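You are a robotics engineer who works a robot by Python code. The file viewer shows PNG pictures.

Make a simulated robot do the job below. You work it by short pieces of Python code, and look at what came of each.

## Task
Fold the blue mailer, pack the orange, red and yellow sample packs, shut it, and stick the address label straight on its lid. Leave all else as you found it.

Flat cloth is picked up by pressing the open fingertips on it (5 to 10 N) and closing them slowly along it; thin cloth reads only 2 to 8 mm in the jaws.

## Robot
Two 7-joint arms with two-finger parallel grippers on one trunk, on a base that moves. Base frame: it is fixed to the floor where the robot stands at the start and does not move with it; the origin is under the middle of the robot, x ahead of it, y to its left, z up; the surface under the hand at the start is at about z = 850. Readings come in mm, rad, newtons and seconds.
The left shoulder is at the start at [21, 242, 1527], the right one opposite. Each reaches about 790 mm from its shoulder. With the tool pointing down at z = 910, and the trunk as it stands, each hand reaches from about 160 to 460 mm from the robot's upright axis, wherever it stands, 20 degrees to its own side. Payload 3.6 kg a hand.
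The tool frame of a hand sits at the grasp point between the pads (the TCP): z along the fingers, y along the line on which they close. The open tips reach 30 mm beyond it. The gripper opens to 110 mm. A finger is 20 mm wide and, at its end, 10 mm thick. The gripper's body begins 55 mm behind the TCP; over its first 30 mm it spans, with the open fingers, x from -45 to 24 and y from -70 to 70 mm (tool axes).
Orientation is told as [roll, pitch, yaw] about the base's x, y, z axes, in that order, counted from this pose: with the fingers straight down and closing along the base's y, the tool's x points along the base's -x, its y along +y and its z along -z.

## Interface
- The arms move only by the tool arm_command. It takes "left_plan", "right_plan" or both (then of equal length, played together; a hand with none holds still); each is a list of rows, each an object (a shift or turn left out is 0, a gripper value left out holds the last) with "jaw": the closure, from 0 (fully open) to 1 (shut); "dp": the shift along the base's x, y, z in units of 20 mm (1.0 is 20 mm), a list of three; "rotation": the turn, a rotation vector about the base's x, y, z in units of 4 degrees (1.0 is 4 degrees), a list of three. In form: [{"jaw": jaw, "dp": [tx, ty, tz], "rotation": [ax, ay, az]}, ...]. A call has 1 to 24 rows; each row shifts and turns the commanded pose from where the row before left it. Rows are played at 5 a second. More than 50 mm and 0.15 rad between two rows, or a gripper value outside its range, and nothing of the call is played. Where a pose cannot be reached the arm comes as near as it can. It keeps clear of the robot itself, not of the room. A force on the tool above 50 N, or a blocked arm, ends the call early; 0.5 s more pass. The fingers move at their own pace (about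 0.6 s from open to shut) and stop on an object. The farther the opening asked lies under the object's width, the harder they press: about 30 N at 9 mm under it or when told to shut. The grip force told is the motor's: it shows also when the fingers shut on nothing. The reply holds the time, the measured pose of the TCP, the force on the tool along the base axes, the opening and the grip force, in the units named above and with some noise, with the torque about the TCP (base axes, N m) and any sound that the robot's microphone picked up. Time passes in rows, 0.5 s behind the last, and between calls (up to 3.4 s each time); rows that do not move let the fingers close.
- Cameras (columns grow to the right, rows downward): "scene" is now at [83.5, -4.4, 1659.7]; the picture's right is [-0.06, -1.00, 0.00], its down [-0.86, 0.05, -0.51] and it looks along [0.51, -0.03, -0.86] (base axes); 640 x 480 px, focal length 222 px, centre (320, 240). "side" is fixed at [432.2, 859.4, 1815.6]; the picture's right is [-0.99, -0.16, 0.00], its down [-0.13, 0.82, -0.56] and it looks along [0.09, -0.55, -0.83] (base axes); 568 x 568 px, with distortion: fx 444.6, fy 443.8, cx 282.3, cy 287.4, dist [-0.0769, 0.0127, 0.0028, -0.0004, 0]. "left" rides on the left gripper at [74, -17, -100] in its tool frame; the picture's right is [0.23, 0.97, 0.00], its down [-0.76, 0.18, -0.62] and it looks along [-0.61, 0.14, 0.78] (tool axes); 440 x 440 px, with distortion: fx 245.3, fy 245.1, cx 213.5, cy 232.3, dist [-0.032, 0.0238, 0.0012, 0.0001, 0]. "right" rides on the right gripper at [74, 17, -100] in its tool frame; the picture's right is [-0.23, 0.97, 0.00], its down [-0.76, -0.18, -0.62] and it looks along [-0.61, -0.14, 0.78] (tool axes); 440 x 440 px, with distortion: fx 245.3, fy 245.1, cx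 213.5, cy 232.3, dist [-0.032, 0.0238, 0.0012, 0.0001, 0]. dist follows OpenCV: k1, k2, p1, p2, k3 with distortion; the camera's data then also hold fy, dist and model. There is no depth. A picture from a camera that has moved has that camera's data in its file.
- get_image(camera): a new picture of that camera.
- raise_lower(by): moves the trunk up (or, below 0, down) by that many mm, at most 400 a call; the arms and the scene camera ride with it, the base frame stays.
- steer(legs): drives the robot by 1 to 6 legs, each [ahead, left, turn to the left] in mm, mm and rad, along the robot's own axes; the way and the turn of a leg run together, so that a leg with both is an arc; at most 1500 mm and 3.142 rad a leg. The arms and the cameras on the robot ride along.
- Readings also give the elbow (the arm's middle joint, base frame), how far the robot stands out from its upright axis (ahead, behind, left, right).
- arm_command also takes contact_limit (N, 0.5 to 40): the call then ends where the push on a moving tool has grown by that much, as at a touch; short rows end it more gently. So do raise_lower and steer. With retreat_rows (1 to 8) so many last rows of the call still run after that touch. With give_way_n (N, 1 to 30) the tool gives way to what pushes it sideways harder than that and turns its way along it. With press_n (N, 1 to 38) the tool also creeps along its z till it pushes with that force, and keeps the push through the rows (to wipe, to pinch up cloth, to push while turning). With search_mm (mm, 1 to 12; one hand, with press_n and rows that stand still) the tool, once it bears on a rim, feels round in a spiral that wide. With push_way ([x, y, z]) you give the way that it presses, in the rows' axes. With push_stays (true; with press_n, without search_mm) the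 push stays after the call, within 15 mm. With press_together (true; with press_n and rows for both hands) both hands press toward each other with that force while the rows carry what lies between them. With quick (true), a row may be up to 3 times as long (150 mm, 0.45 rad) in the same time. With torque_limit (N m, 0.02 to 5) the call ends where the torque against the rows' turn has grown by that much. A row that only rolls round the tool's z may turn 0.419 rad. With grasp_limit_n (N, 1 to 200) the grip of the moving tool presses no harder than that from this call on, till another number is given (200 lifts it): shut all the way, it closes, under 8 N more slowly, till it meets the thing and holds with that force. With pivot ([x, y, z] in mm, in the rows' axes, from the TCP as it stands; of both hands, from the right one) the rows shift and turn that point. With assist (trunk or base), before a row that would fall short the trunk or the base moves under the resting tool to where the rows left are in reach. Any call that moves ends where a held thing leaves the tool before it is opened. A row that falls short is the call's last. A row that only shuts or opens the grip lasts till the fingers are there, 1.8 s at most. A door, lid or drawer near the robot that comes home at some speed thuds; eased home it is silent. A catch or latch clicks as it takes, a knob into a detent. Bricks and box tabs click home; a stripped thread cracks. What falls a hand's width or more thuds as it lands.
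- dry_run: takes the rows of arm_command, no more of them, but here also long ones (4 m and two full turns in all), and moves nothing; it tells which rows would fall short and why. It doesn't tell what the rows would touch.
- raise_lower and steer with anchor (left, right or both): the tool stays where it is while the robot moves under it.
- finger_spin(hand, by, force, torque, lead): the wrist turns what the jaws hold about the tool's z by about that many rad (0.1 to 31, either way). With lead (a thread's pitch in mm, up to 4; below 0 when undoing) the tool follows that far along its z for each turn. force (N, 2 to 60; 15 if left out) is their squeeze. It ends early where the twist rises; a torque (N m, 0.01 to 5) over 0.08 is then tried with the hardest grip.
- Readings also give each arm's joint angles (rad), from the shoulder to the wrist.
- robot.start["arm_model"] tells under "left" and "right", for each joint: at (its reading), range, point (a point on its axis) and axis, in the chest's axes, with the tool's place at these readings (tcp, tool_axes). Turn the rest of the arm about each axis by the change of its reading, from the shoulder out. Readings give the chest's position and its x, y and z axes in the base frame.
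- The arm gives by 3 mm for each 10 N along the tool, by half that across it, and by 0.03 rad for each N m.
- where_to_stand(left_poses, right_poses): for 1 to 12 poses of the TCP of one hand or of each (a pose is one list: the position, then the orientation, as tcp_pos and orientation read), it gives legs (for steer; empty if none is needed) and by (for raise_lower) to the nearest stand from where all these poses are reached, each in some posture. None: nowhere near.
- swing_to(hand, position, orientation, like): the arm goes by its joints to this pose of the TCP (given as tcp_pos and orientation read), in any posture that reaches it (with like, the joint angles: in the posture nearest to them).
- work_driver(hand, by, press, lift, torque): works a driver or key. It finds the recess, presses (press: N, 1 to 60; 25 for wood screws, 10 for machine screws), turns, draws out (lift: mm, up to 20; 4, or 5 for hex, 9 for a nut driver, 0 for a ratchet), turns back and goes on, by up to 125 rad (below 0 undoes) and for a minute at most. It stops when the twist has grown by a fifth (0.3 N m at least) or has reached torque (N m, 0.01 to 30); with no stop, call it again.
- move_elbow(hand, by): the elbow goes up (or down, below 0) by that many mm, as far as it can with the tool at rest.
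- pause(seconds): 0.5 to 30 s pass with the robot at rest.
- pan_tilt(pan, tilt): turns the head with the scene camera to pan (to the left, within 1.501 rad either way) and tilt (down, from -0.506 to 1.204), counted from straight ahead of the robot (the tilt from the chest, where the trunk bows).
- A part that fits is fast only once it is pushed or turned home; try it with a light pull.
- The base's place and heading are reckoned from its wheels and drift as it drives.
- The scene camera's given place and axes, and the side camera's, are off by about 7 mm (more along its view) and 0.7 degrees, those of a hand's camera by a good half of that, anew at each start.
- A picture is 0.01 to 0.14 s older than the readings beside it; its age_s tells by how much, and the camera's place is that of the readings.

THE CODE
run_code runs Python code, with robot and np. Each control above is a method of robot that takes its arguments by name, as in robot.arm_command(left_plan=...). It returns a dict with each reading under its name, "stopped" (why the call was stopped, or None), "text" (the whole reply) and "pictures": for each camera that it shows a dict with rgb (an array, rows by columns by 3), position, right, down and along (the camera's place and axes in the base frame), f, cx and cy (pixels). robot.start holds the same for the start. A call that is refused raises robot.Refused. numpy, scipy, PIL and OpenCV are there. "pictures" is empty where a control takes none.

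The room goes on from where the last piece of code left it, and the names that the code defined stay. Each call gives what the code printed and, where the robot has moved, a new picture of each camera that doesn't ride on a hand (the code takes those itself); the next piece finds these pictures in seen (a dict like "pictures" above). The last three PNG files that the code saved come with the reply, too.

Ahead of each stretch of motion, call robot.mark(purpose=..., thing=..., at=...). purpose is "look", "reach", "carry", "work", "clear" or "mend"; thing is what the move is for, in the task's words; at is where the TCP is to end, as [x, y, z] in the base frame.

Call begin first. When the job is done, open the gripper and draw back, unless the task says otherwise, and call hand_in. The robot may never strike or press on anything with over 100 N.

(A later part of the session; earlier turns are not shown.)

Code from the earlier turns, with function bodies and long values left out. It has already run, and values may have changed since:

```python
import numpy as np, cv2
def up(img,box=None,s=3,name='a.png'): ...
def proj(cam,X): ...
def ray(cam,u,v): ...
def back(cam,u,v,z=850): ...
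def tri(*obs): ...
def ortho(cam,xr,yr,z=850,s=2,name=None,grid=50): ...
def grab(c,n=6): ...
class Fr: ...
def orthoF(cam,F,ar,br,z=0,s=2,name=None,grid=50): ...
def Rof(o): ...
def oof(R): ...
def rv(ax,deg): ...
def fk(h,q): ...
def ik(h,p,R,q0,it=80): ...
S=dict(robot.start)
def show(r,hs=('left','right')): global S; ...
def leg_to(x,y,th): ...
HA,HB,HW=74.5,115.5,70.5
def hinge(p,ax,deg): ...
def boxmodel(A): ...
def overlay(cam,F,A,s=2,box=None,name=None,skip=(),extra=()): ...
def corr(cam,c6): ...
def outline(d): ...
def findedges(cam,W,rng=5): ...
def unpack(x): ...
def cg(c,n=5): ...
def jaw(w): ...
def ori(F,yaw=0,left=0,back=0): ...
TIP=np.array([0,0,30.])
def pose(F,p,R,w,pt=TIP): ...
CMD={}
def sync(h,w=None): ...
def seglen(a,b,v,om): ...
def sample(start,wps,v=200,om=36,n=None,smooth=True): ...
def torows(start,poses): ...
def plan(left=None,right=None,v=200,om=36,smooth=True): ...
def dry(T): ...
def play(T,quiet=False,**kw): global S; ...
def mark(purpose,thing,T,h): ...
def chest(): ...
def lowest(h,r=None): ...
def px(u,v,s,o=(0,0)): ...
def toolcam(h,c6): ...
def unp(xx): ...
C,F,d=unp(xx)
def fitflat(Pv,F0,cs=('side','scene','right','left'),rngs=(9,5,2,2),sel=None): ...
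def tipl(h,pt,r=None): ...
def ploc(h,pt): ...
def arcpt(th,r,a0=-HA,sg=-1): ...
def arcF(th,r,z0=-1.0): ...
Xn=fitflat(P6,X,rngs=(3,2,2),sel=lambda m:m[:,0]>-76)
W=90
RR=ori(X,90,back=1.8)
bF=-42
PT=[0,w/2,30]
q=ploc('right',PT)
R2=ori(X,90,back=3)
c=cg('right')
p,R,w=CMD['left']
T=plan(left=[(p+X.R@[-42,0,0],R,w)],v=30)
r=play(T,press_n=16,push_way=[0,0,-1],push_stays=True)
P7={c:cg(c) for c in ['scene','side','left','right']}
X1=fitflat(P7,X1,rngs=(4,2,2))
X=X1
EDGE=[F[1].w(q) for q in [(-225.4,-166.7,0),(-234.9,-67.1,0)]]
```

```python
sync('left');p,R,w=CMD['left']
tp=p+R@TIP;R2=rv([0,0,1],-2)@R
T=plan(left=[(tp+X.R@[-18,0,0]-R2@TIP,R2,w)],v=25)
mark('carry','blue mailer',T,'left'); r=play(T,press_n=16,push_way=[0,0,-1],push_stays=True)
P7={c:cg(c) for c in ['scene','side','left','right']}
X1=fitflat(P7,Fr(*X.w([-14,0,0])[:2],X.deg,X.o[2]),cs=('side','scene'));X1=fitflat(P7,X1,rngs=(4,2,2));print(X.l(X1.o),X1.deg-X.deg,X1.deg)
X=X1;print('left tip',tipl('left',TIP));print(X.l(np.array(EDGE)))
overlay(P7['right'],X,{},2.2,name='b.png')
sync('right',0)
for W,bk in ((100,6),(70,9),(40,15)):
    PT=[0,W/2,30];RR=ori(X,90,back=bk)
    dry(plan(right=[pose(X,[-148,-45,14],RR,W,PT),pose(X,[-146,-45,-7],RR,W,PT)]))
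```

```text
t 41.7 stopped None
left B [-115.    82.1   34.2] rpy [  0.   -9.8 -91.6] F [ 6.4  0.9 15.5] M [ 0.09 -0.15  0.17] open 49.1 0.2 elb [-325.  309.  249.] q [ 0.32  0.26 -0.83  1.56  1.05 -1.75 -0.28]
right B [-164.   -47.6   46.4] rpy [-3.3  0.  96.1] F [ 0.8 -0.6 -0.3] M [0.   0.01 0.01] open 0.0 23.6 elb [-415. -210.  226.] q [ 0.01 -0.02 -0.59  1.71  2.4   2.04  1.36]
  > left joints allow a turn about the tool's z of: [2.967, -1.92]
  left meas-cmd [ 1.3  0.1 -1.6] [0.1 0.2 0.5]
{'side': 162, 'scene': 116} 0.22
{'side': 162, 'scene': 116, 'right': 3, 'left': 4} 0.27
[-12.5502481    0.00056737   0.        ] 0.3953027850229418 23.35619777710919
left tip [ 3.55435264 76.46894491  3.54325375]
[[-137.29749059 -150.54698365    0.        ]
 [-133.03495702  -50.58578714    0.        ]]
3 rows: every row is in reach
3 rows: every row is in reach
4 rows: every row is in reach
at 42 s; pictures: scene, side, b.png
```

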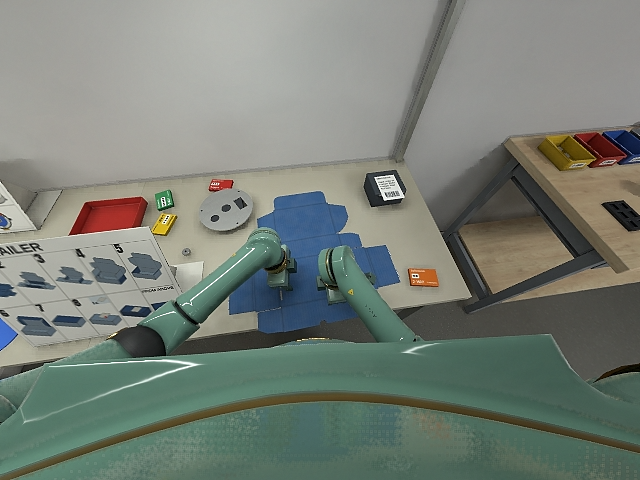

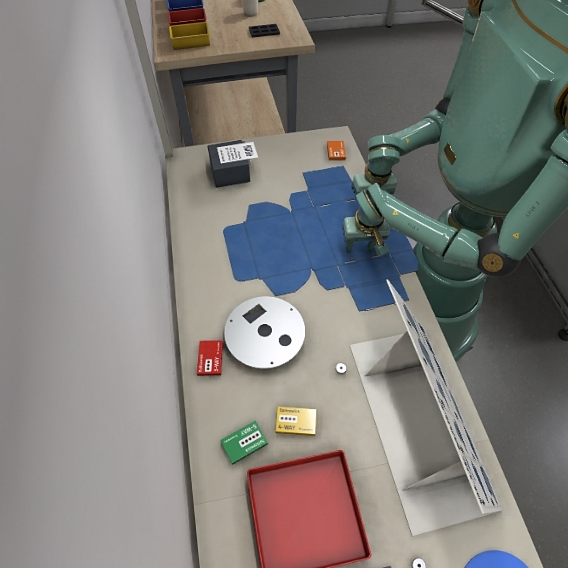

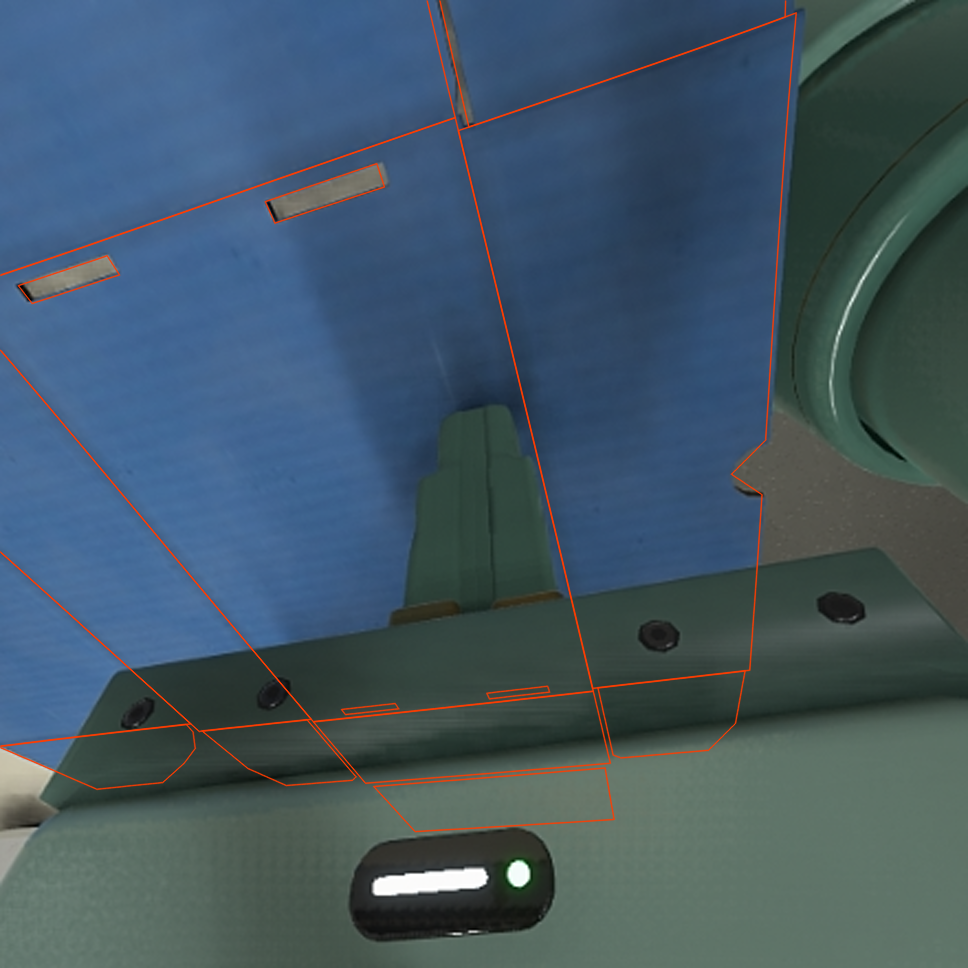

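```python
W=50;PT=[0,W/2,30];RR=ori(X,90,back=15);bF=-45;rad=np.radians
def tipF(th,s,bias=1.0):
    if th<=75:
        return [-HA-70*np.cos(rad(th))+s*np.sin(rad(15))+bias,bF,70*np.sin(rad(th))-s*np.cos(rad(15))]
    r_=70-s;return [-HA-r_*np.cos(rad(th))-0.5,bF,r_*np.sin(rad(th))]
T=plan(right=[pose(X,[-140,bF,16],ori(X,90,back=11),40,[0,20,30]),pose(X,[-150,bF,6],RR,W,PT),pose(X,[-147,bF,-8.5],RR,W,PT)],v=110,om=30)
T['right']+=[pose(X,tipF(0,9,b_),RR,W,PT) for b_ in (-1.5,0.5)]
T['right']+=[pose(X,tipF(t,s),RR,W,PT) for t,s in ((2,9),(7,9),(14,9),(23,9),(33,9),(44,10),(55,12),(66,14),(75,16),(84,16),(90,16),(90,16),(90,16),(90,16))]
if dry(T):
    mark('work','blue mailer',T,'right');r=play(T,grasp_limit_n=200);print(r['text'])
    P8={c:cg(c,3) for c in ['left','right']}
    overlay(P8['left'],X,{'f':90},2.2,name='a.png');overlay(P8['right'],X,{'f':90},2.2,name='b.png')
```

```text
22 rows: every row is in reach
t 46.3 stopped None
left B [-115.4   82.1   34.1] rpy [  0.2  -9.9 -91.4] F [ 5.1  0.7 16.6] M [0.13 0.03 0.09] open 49.1 0.0 elb [-327.  308.  244.] q [ 0.32  0.26 -0.83  1.56  1.05 -1.75 -0.28]
right B [-160.6  -53.3   88.8] rpy [-14.6  -0.1  98.3] F [-3.8 -0.8  1.3] M [-0.05  0.15  0.04] open 50.5 2.0 elb [-439. -223.  221.] q [-0.06  0.02 -0.63  1.94  2.34  1.98  1.37]
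  > right joints allow a turn about the tool's z of: [0.175, -5.061]
  right meas-cmd [-0.9 -1.3 -1.7] [0.1 0.4 0.2]
clock: 46.3
left_tcp_pos: [350.0, 68.7, 884.1]
left_orientation: [0.004, -0.172, -1.329]
left_contact_force: [4.7, 2.0, 16.6]
left_mean force: [5.42, 2.74, 16.71]
left_still pressing with: 16
left_moment: [0.12, 0.06, 0.09]
left_opening: 49.1
left_finger_force: 0.0
left_joint angles: [0.319, 0.262, -0.826, 1.562, 1.052, -1.751, -0.279]
left_elbow: [85.9, 231.2, 1093.9]
right_tcp_pos: [342.2, -73.8, 938.8]
right_orientation: [-0.255, -0.002, 1.982]
right_contact_force: [-3.4, -1.8, 1.3]
right_mean force: [-3.86, -2.0, 1.62]
right_moment: [-0.09, 0.13, 0.04]
right_opening: 50.5
right_finger_force: 2.0
right_joint angles: [-0.065, 0.024, -0.627, 1.937, 2.34, 1.977, 1.374]
right_elbow: [118.3, -310.7, 1071.1]
right joints allow a turn about the tool's z of: [0.175, -5.061]
trunk travel left (down, up): [-499.0, 264.0]
robot x, y, heading: [33.0, -96.6, 0.266]
stands out: [405.0, 294.0, 376.0, 307.0]
chest position: [43.4, -92.9, 1385.3]
chest axes: [[0.9642, 0.2638, -0.0276], [-0.2639, 0.9645, 0.0001], [0.0266, 0.0072, 0.9996]]
head pan, tilt: [-0.059, 1.038]
at 46 s; pictures: scene, side, a.png, b.png
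```

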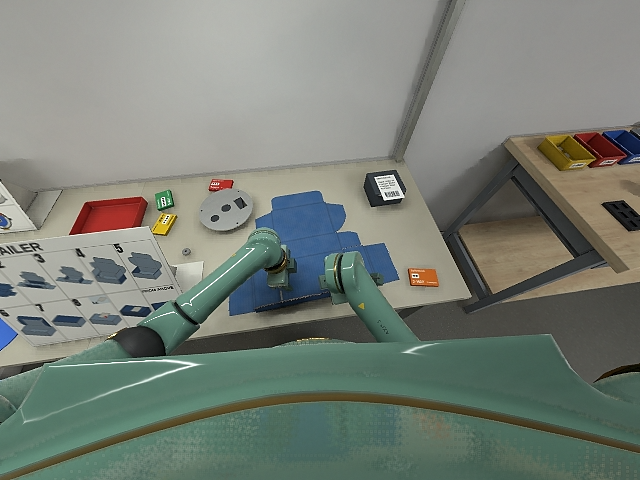

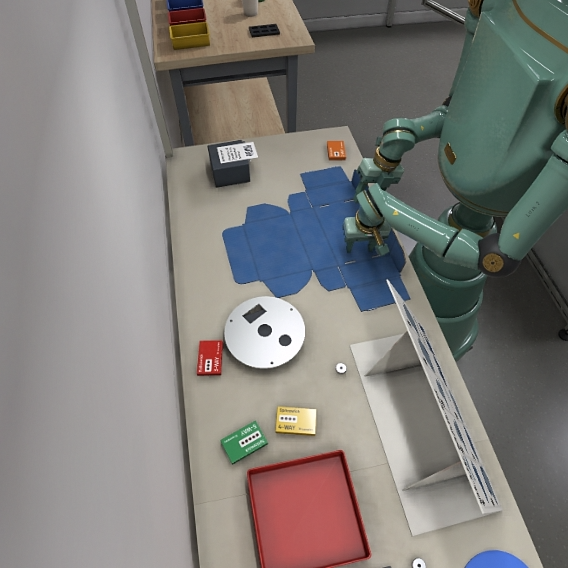

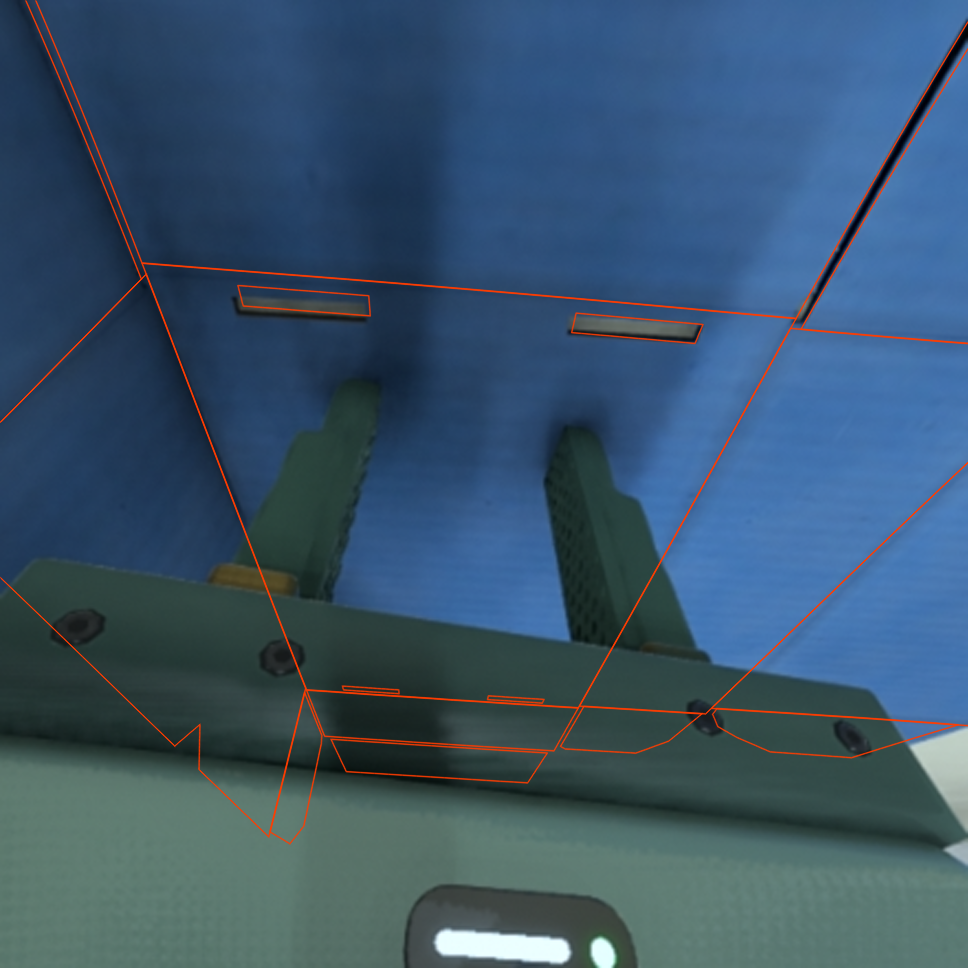

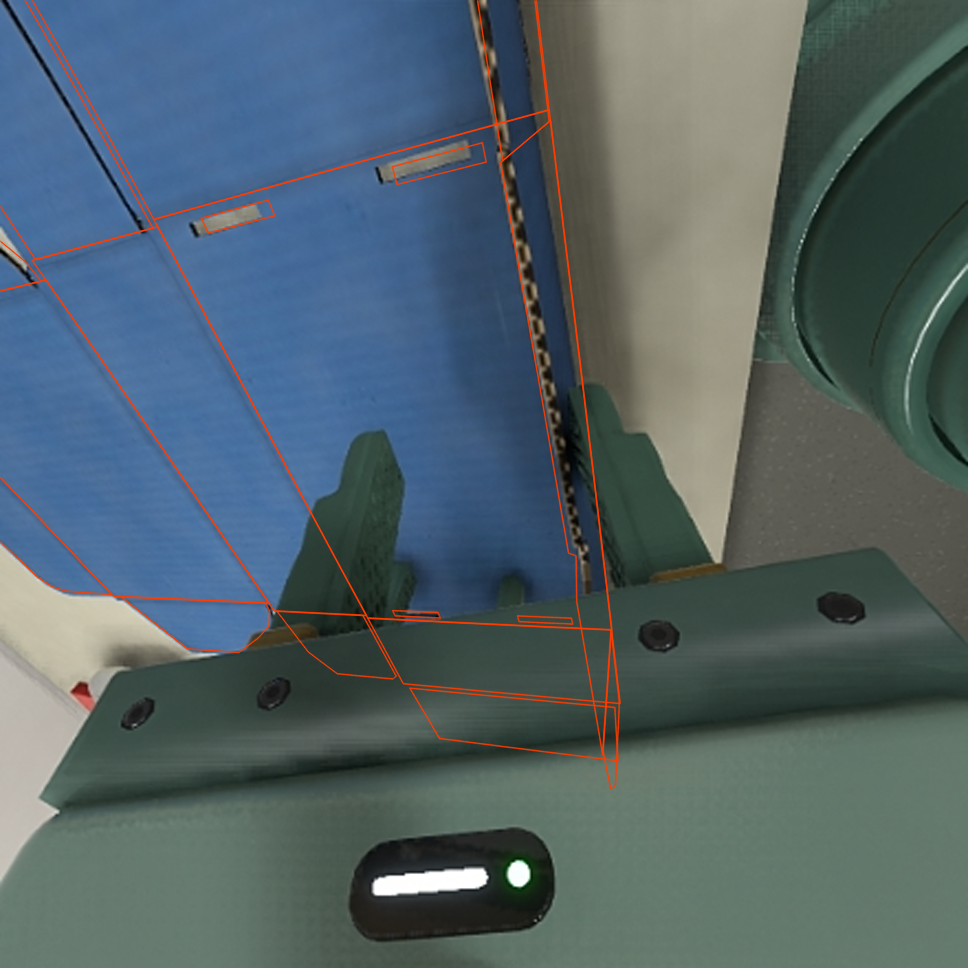

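```python
r=robot.arm_command(left_plan=[{'dp':[0,0,0]}]*2,press_n=28,push_way=[0,0,-1],push_stays=True)
P8={c:cg(c,3) for c in ['scene','side','left','right']}
X1=fitflat(P8,X,rngs=(5,3,2),sel=lambda m:m[:,0]>-76);print(X.l(X1.o),X1.deg-X.deg,X1.deg);X=X1
print('left tip',tipl('left',TIP),'right',tipl('right',PT))
RR=ori(X,90,back=12)
def tipO(th,r_=54,off=2.5): return [-HA-r_*np.cos(rad(th))-off*np.sin(rad(th)),bF,r_*np.sin(rad(th))-off*np.cos(rad(th))+1]
T={'right':[pose(X,tipO(t),RR,W,PT) for t in (92,100,108,115,120,120,120,120)]}
mark('work','blue mailer',T,'right');r=play(T);print(r['right_mean force'])
c1=cg('right',2)
T={'right':[pose(X,tipO(t),RR,W,PT) for t in (112,100,88,78,72)]}
r=play(T)
P8={c:cg(c,3) for c in ['scene','side','left','right']}
overlay(c1,X,{'f':120},2.2,name='a.png');overlay(P8['right'],X,{'f':85},2.2,name='b.png');overlay(P8['side'],X,{'f':85},5,(280,130,440,330),name='c.png')
```

```text
{'side': 152, 'scene': 108, 'right': 11, 'left': 4} 0.3
[2.46289481 0.3772371  0.        ] 1.4632430151312334 24.819440792240425
left tip [ 2.75634652 76.06142294  3.44861003] right [-79.89879195 -44.50283729  52.36974309]
t 48.6 stopped None
left B [-115.4   82.1   34. ] rpy [  0.2  -9.9 -91.4] F [ 3.2  3.9 27.4] M [0.22 0.12 0.13] open 49.1 0.1 elb [-325.  306.  249.] q [ 0.32  0.26 -0.83  1.56  1.05 -1.75 -0.28]
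right B [-131.7  -48.6   83. ] rpy [-11.9  -0.2  99.2] F [-4.4  0.1  0.2] M [ 0.01  0.1  -0.03] open 50.4 2.3 elb [-404. -215.  225.] q [ 0.04 -0.   -0.6   1.81  2.4   2.01  1.33]
  > right joints allow a turn about the tool's z of: [0.175, -4.887]
  right meas-cmd [-2.5 -0.5 -1.7] [ 0.2  0.1 -0.3]
[-3.88, -0.47, 0.65]
t 50.4 stopped None
left B [-115.4   82.1   34. ] rpy [  0.2  -9.9 -91.4] F [ 3.9  3.1 27.7] M [0.23 0.11 0.14] open 49.1 0.1 elb [-328.  308.  248.] q [ 0.32  0.26 -0.83  1.56  1.05 -1.75 -0.28]
right B [-173.1  -55.    85.7] rpy [-12.3  -0.2  99.2] F [-0.4 -0.1 -0.9] M [-0.06  0.01 -0.05] open 50.0 0.4 elb [-440. -227.  224.] q [-0.08  0.04 -0.63  1.95  2.34  2.02  1.34]
  > right joints allow a turn about the tool's z of: [0.175, -5.061]
  right meas-cmd [-0.7  0.4 -1.5] [ 0.2 -0.2 -0.3]
at 50 s; pictures: scene, side, a.png, b.png, c.png
```

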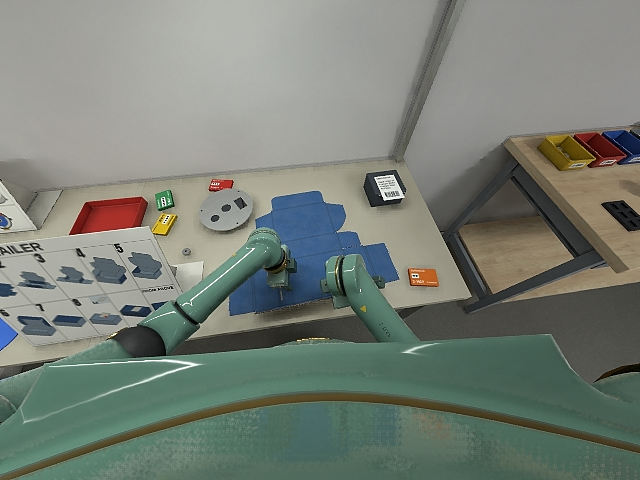

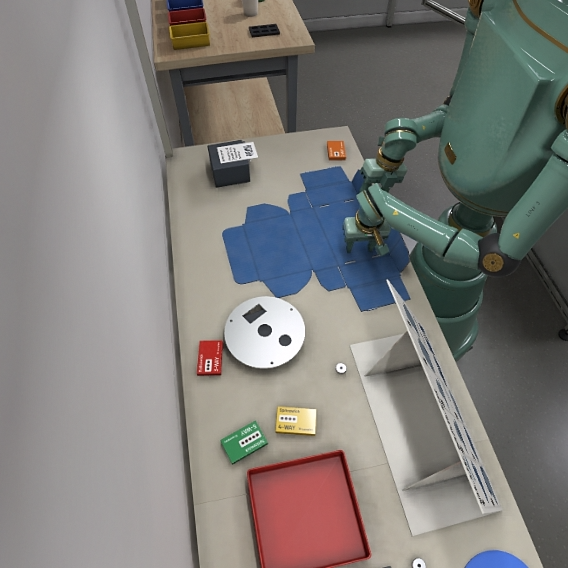

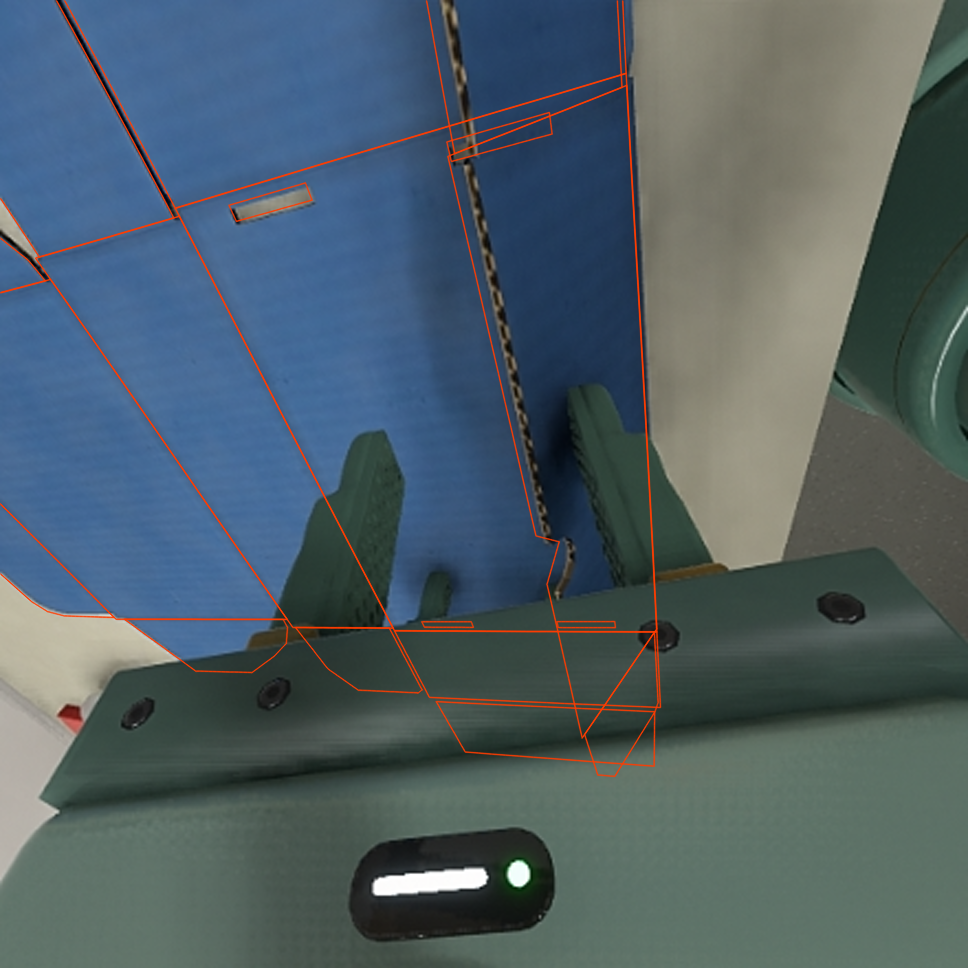

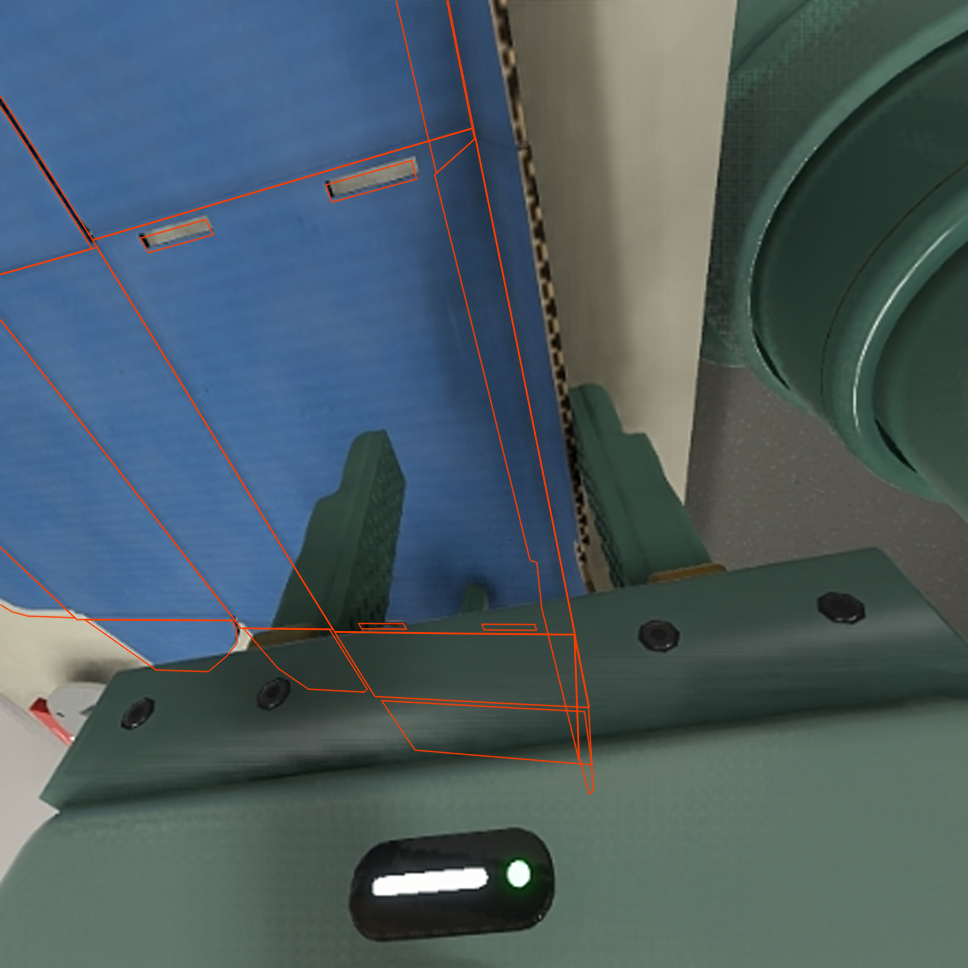

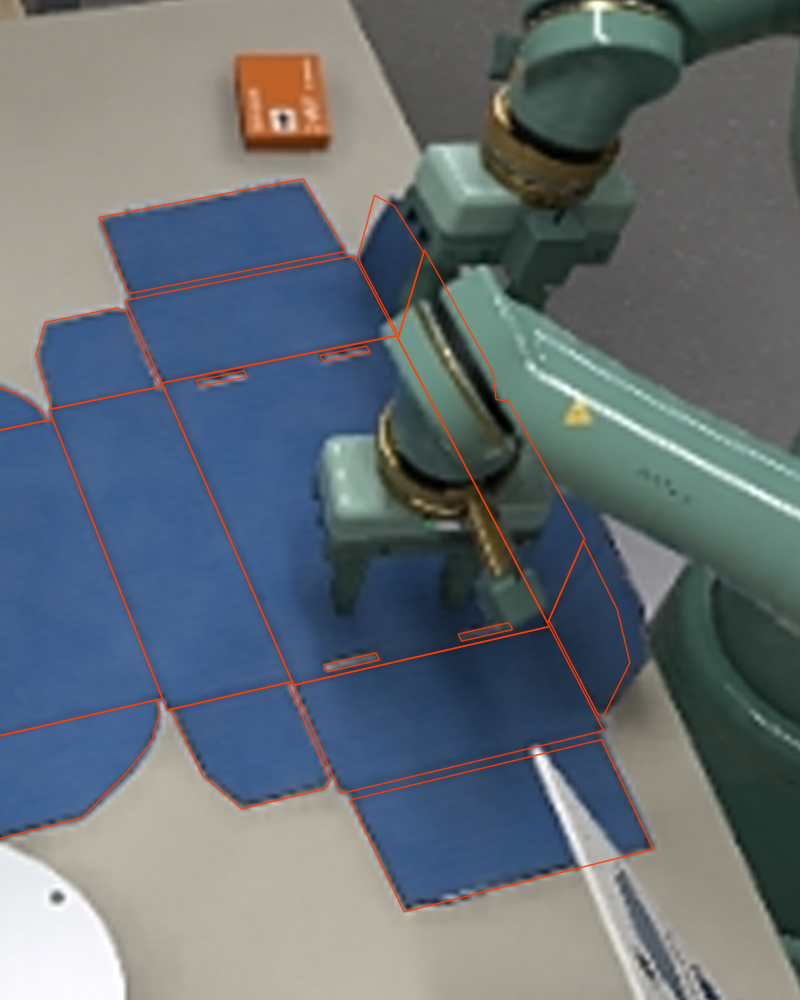

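```python
def solve_ang(cam,key,A,uv,edge,lo=-30,hi=185,F=None):
    # angle of crease `key` at which model edge (panel,i,j) passes through pixel uv
    F=F or X;best=None
    for t in np.arange(lo,hi,0.5):
        m=boxmodel({**A,key:t})[edge[0]];Q=proj(cam,F.w(np.linspace(m[edge[1]],m[edge[2]],60)))
        d=np.linalg.norm(Q-uv,axis=1).min()
        if best is None or d<best[0]: best=(d,t)
    return np.round(best,1)
print(solve_ang(c1,'f',{},px(495,300,2.2),('f',1,2),90,140),solve_ang(P8['right'],'f',{},px(545,280,2.2),('f',1,2),40,100))
up(P8['right']['rgb'],(220,140,320,280),8,'a.png')
overlay(P8['side'],X,{'f':70},8,(340,160,430,300),name='c.png')
print(S['right_contact_force'],S.get('right_mean force'),tipl('right',PT))
```

```text
[  1.4 117. ] [ 0.7 71. ]
[-0.4, -0.2, -0.9] None [-94.01397202 -44.26322353  49.98092609]
at 50 s; pictures: a.png, c.png
```

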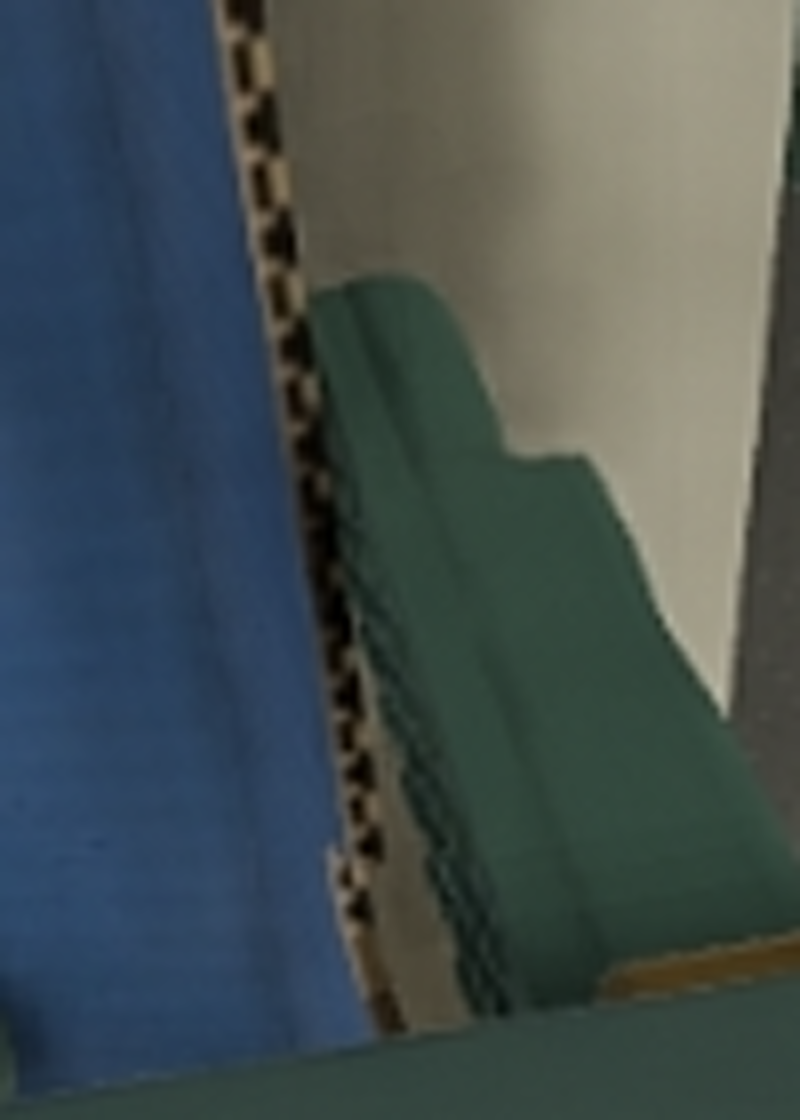

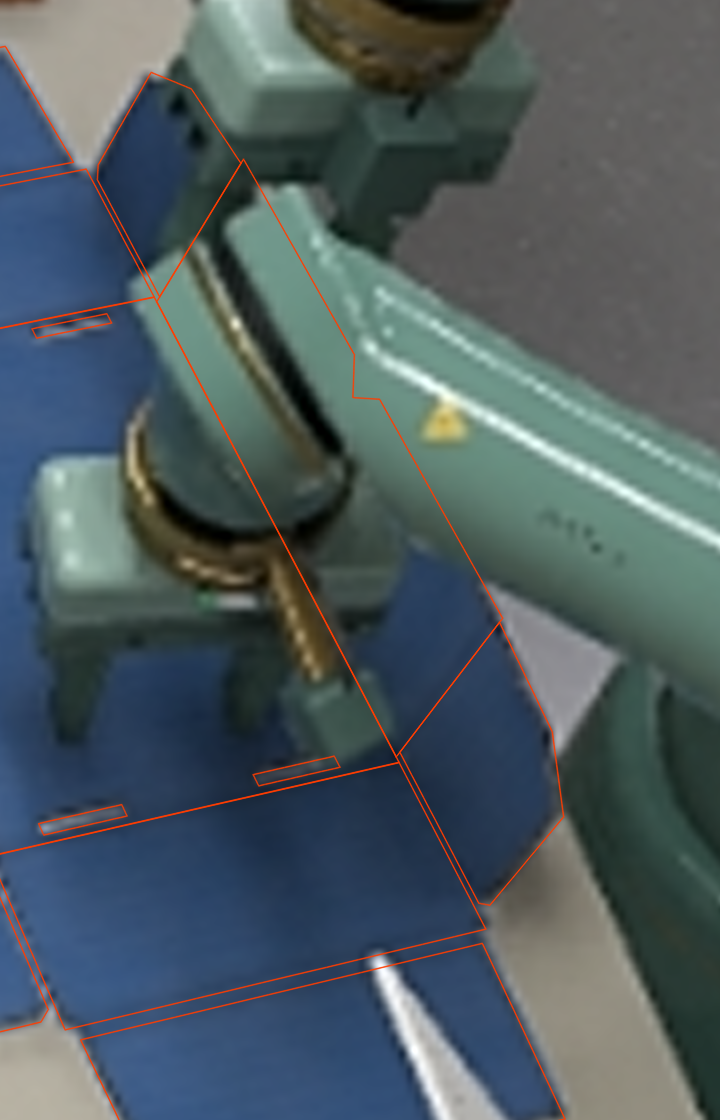

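```python
sync('left');p,R,w=CMD['left']
T={'left':[(p+X.R@[da,0,0],R,w_) for da,w_ in ((3,36),(7,20),(10,8),(12,1))]}
mark('work','blue mailer',T,'left');r=play(T,press_n=26,push_way=[0,0,-1],push_stays=True)
P9={c:cg(c,3) for c in ['scene','side','left','right']}
X1=fitflat(P9,X,rngs=(5,3,2),sel=lambda m:m[:,0]>-76);print(X.l(X1.o),X1.deg-X.deg,X1.deg);X=X1
print('left tip',tipl('left',TIP))
RR=ori(X,90,back=12)
T={'right':[pose(X,tipO(t),RR,W,PT) for t in (78,90,104,118,130,139,145,145,145)]}
if dry(T):
    mark('work','blue mailer',T,'right');r=play(T);print(r['right_mean force'],tipl('right',PT))
    c1=cg('right',2)
    T={'right':[pose(X,tipO(t),RR,W,PT) for t in (138,124,108,94,84,78)]}
    r=play(T)
    P9={c:cg(c,3) for c in ['scene','side','left','right']}
    overlay(c1,X,{'f':142},2.2,name='a.png');overlay(P9['right'],X,{'f':90},2.2,name='b.png');overlay(P9['side'],X,{'f':90},5,(280,130,440,330),name='c.png')
```

```text
t 51.7 stopped None
left B [-110.2   81.2   34.5] rpy [ -0.3  -9.9 -91.9] F [-10.1   1.6  25.2] M [0.18 0.25 0.01] open 0.0 21.3 elb [-320.  308.  248.] q [ 0.34  0.26 -0.82  1.53  1.07 -1.75 -0.3 ]
right B [-172.8  -54.8   86.4] rpy [-12.   -0.1  99.2] F [-0.6 -0.   0.1] M [ 0.01 -0.    0.  ] open 49.9 0.4 elb [-441. -225.  225.] q [-0.07  0.04 -0.63  1.94  2.34  2.03  1.34]
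  > left joints allow a turn about the tool's z of: [2.793, -2.094]
  left meas-cmd [-6.6 -2.9  0.5] [ 0.   0.5 -0.5]
{'side': 154, 'scene': 106, 'right': 7, 'left': 4} 0.26
[ 4.2896642 -0.6145505  0.       ] 0.61900390325102 25.438444695491444
left tip [ 3.9916029  74.92684551  3.84874303]
9 rows: every row is in reach
t 53.7 stopped None
left B [-108.2   82.9   33.5] rpy [  0.1  -9.7 -91.9] F [-6.1  1.9 26.5] M [0.2  0.17 0.04] open 0.0 21.8 elb [-322.  306.  250.] q [ 0.34  0.25 -0.82  1.52  1.06 -1.74 -0.3 ]
right B [-107.8  -45.    72.6] rpy [-11.6  -0.2  99.7] F [-4.5 -0.5  6.6] M [-0.01  0.28  0.03] open 50.7 1.4 elb [-386. -206.  228.] q [ 0.1  -0.04 -0.56  1.69  2.45  1.93  1.33]
  > right joints allow a turn about the tool's z of: [0.0, -4.712]
  right meas-cmd [-1.2  0.2  2.9] [ 0.2  0.4 -0.4]
[-4.51, -1.45, 6.29] [-33.05344453 -44.38058658  37.08178128]
t 56.3 stopped None
left B [-108.    82.8   33.4] rpy [ -0.1  -9.7 -91.9] F [-6.7  1.9 26.8] M [0.15 0.22 0.  ] open 0.0 21.1 elb [-322.  306.  250.] q [ 0.34  0.25 -0.82  1.52  1.06 -1.74 -0.3 ]
right B [-161.4  -54.8   86.9] rpy [-12.   -0.1  99.7] F [ 0.3  0.2 -0.9] M [-0.02 -0.05  0.  ] open 50.0 0.7 elb [-428. -229.  223.] q [-0.04  0.04 -0.63  1.92  2.37  2.03  1.33]
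  > right joints allow a turn about the tool's z of: [0.175, -4.887]
  right meas-cmd [ 0.8  0.3 -2. ] [ 0.1 -0.  -0.4]
at 56 s; pictures: scene, side, a.png, b.png, c.png
```

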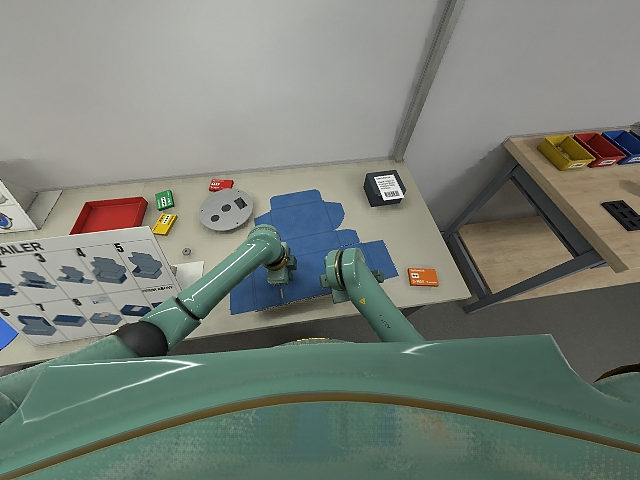

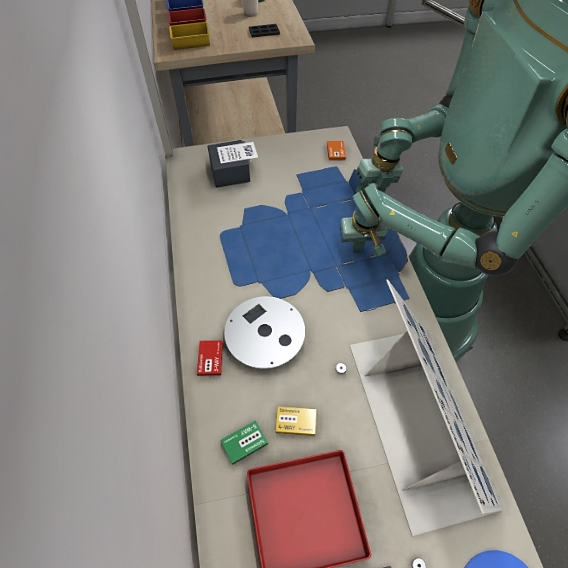

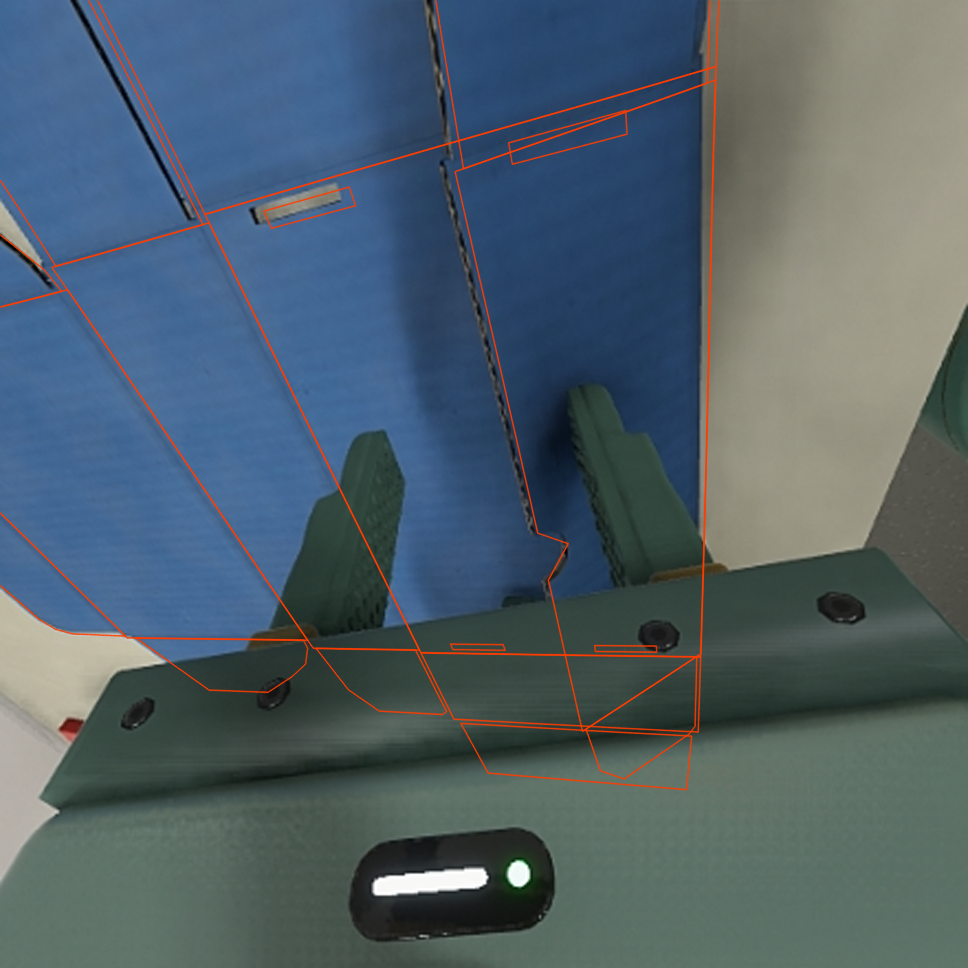

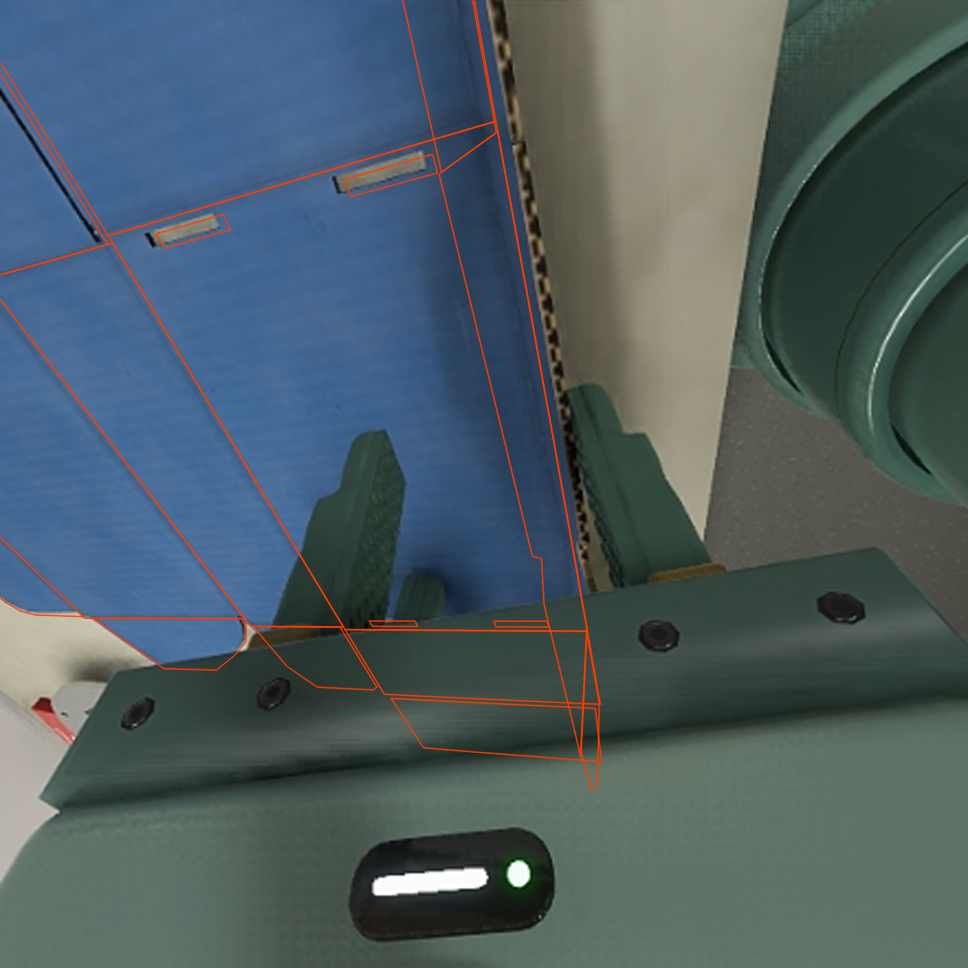

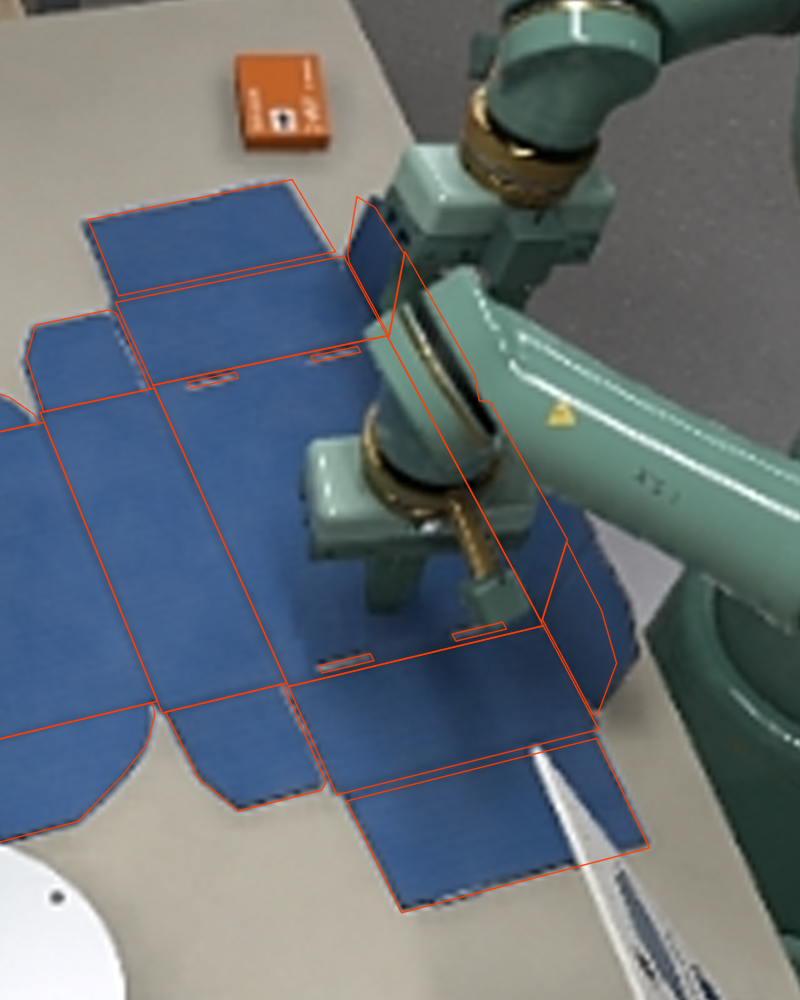

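```python
r=robot.pause(seconds=2);show(r);print(np.array(r['right_mean force'])@X.R,np.array(r['left_mean force'])@X.R)
P9={c:cg(c,3) for c in ['scene','side','left','right']}
X1=fitflat(P9,X,rngs=(5,3,2),sel=lambda m:m[:,0]>-76);print(X.l(X1.o),X1.deg-X.deg,X1.deg);X=X1
print('left tip',tipl('left',TIP),tipl('right',PT))
print(solve_ang(c1,'f',{},px(480,320,2.2),('f',1,2),90,160),solve_ang(P9['right'],'f',{},px(540,280,2.2),('f',1,2),40,100))
up(P9['right']['rgb'],(220,140,320,280),8,'a.png')
overlay(P9['side'],X,{'f':75},8,(340,160,430,300),name='c.png')
```

```text
t 58.3 stopped None
left B [-108.    82.8   33.4] rpy [ -0.1  -9.7 -91.9] F [-6.6  1.5 28.3] M [0.16 0.21 0.04] open 0.0 21.9 elb [-322.  306.  250.] q [ 0.34  0.25 -0.82  1.52  1.06 -1.74 -0.3 ]
right B [-161.6  -55.    87.4] rpy [-12.   -0.1  99.6] F [-0.6  0.5  0. ] M [0.01 0.02 0.03] open 50.0 0.2 elb [-428. -229.  223.] q [-0.04  0.04 -0.63  1.92  2.37  2.03  1.33]
[-0.53323754  0.27578564 -0.08      ] [-6.23082406  2.49864593 27.28      ]
{'side': 154, 'scene': 104, 'right': 6, 'left': 4} 0.3
[ 2.40604396 -0.63218564  0.        ] 0.48463469811556337 25.923079393607008
left tip [ 4.85168627 76.83887205  2.7331176 ] [-90.3755235  -43.46036303  51.75329884]
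[  1.1 139.5] [ 1.6 75.5]
at 58 s; pictures: scene, side, a.png, c.png
```

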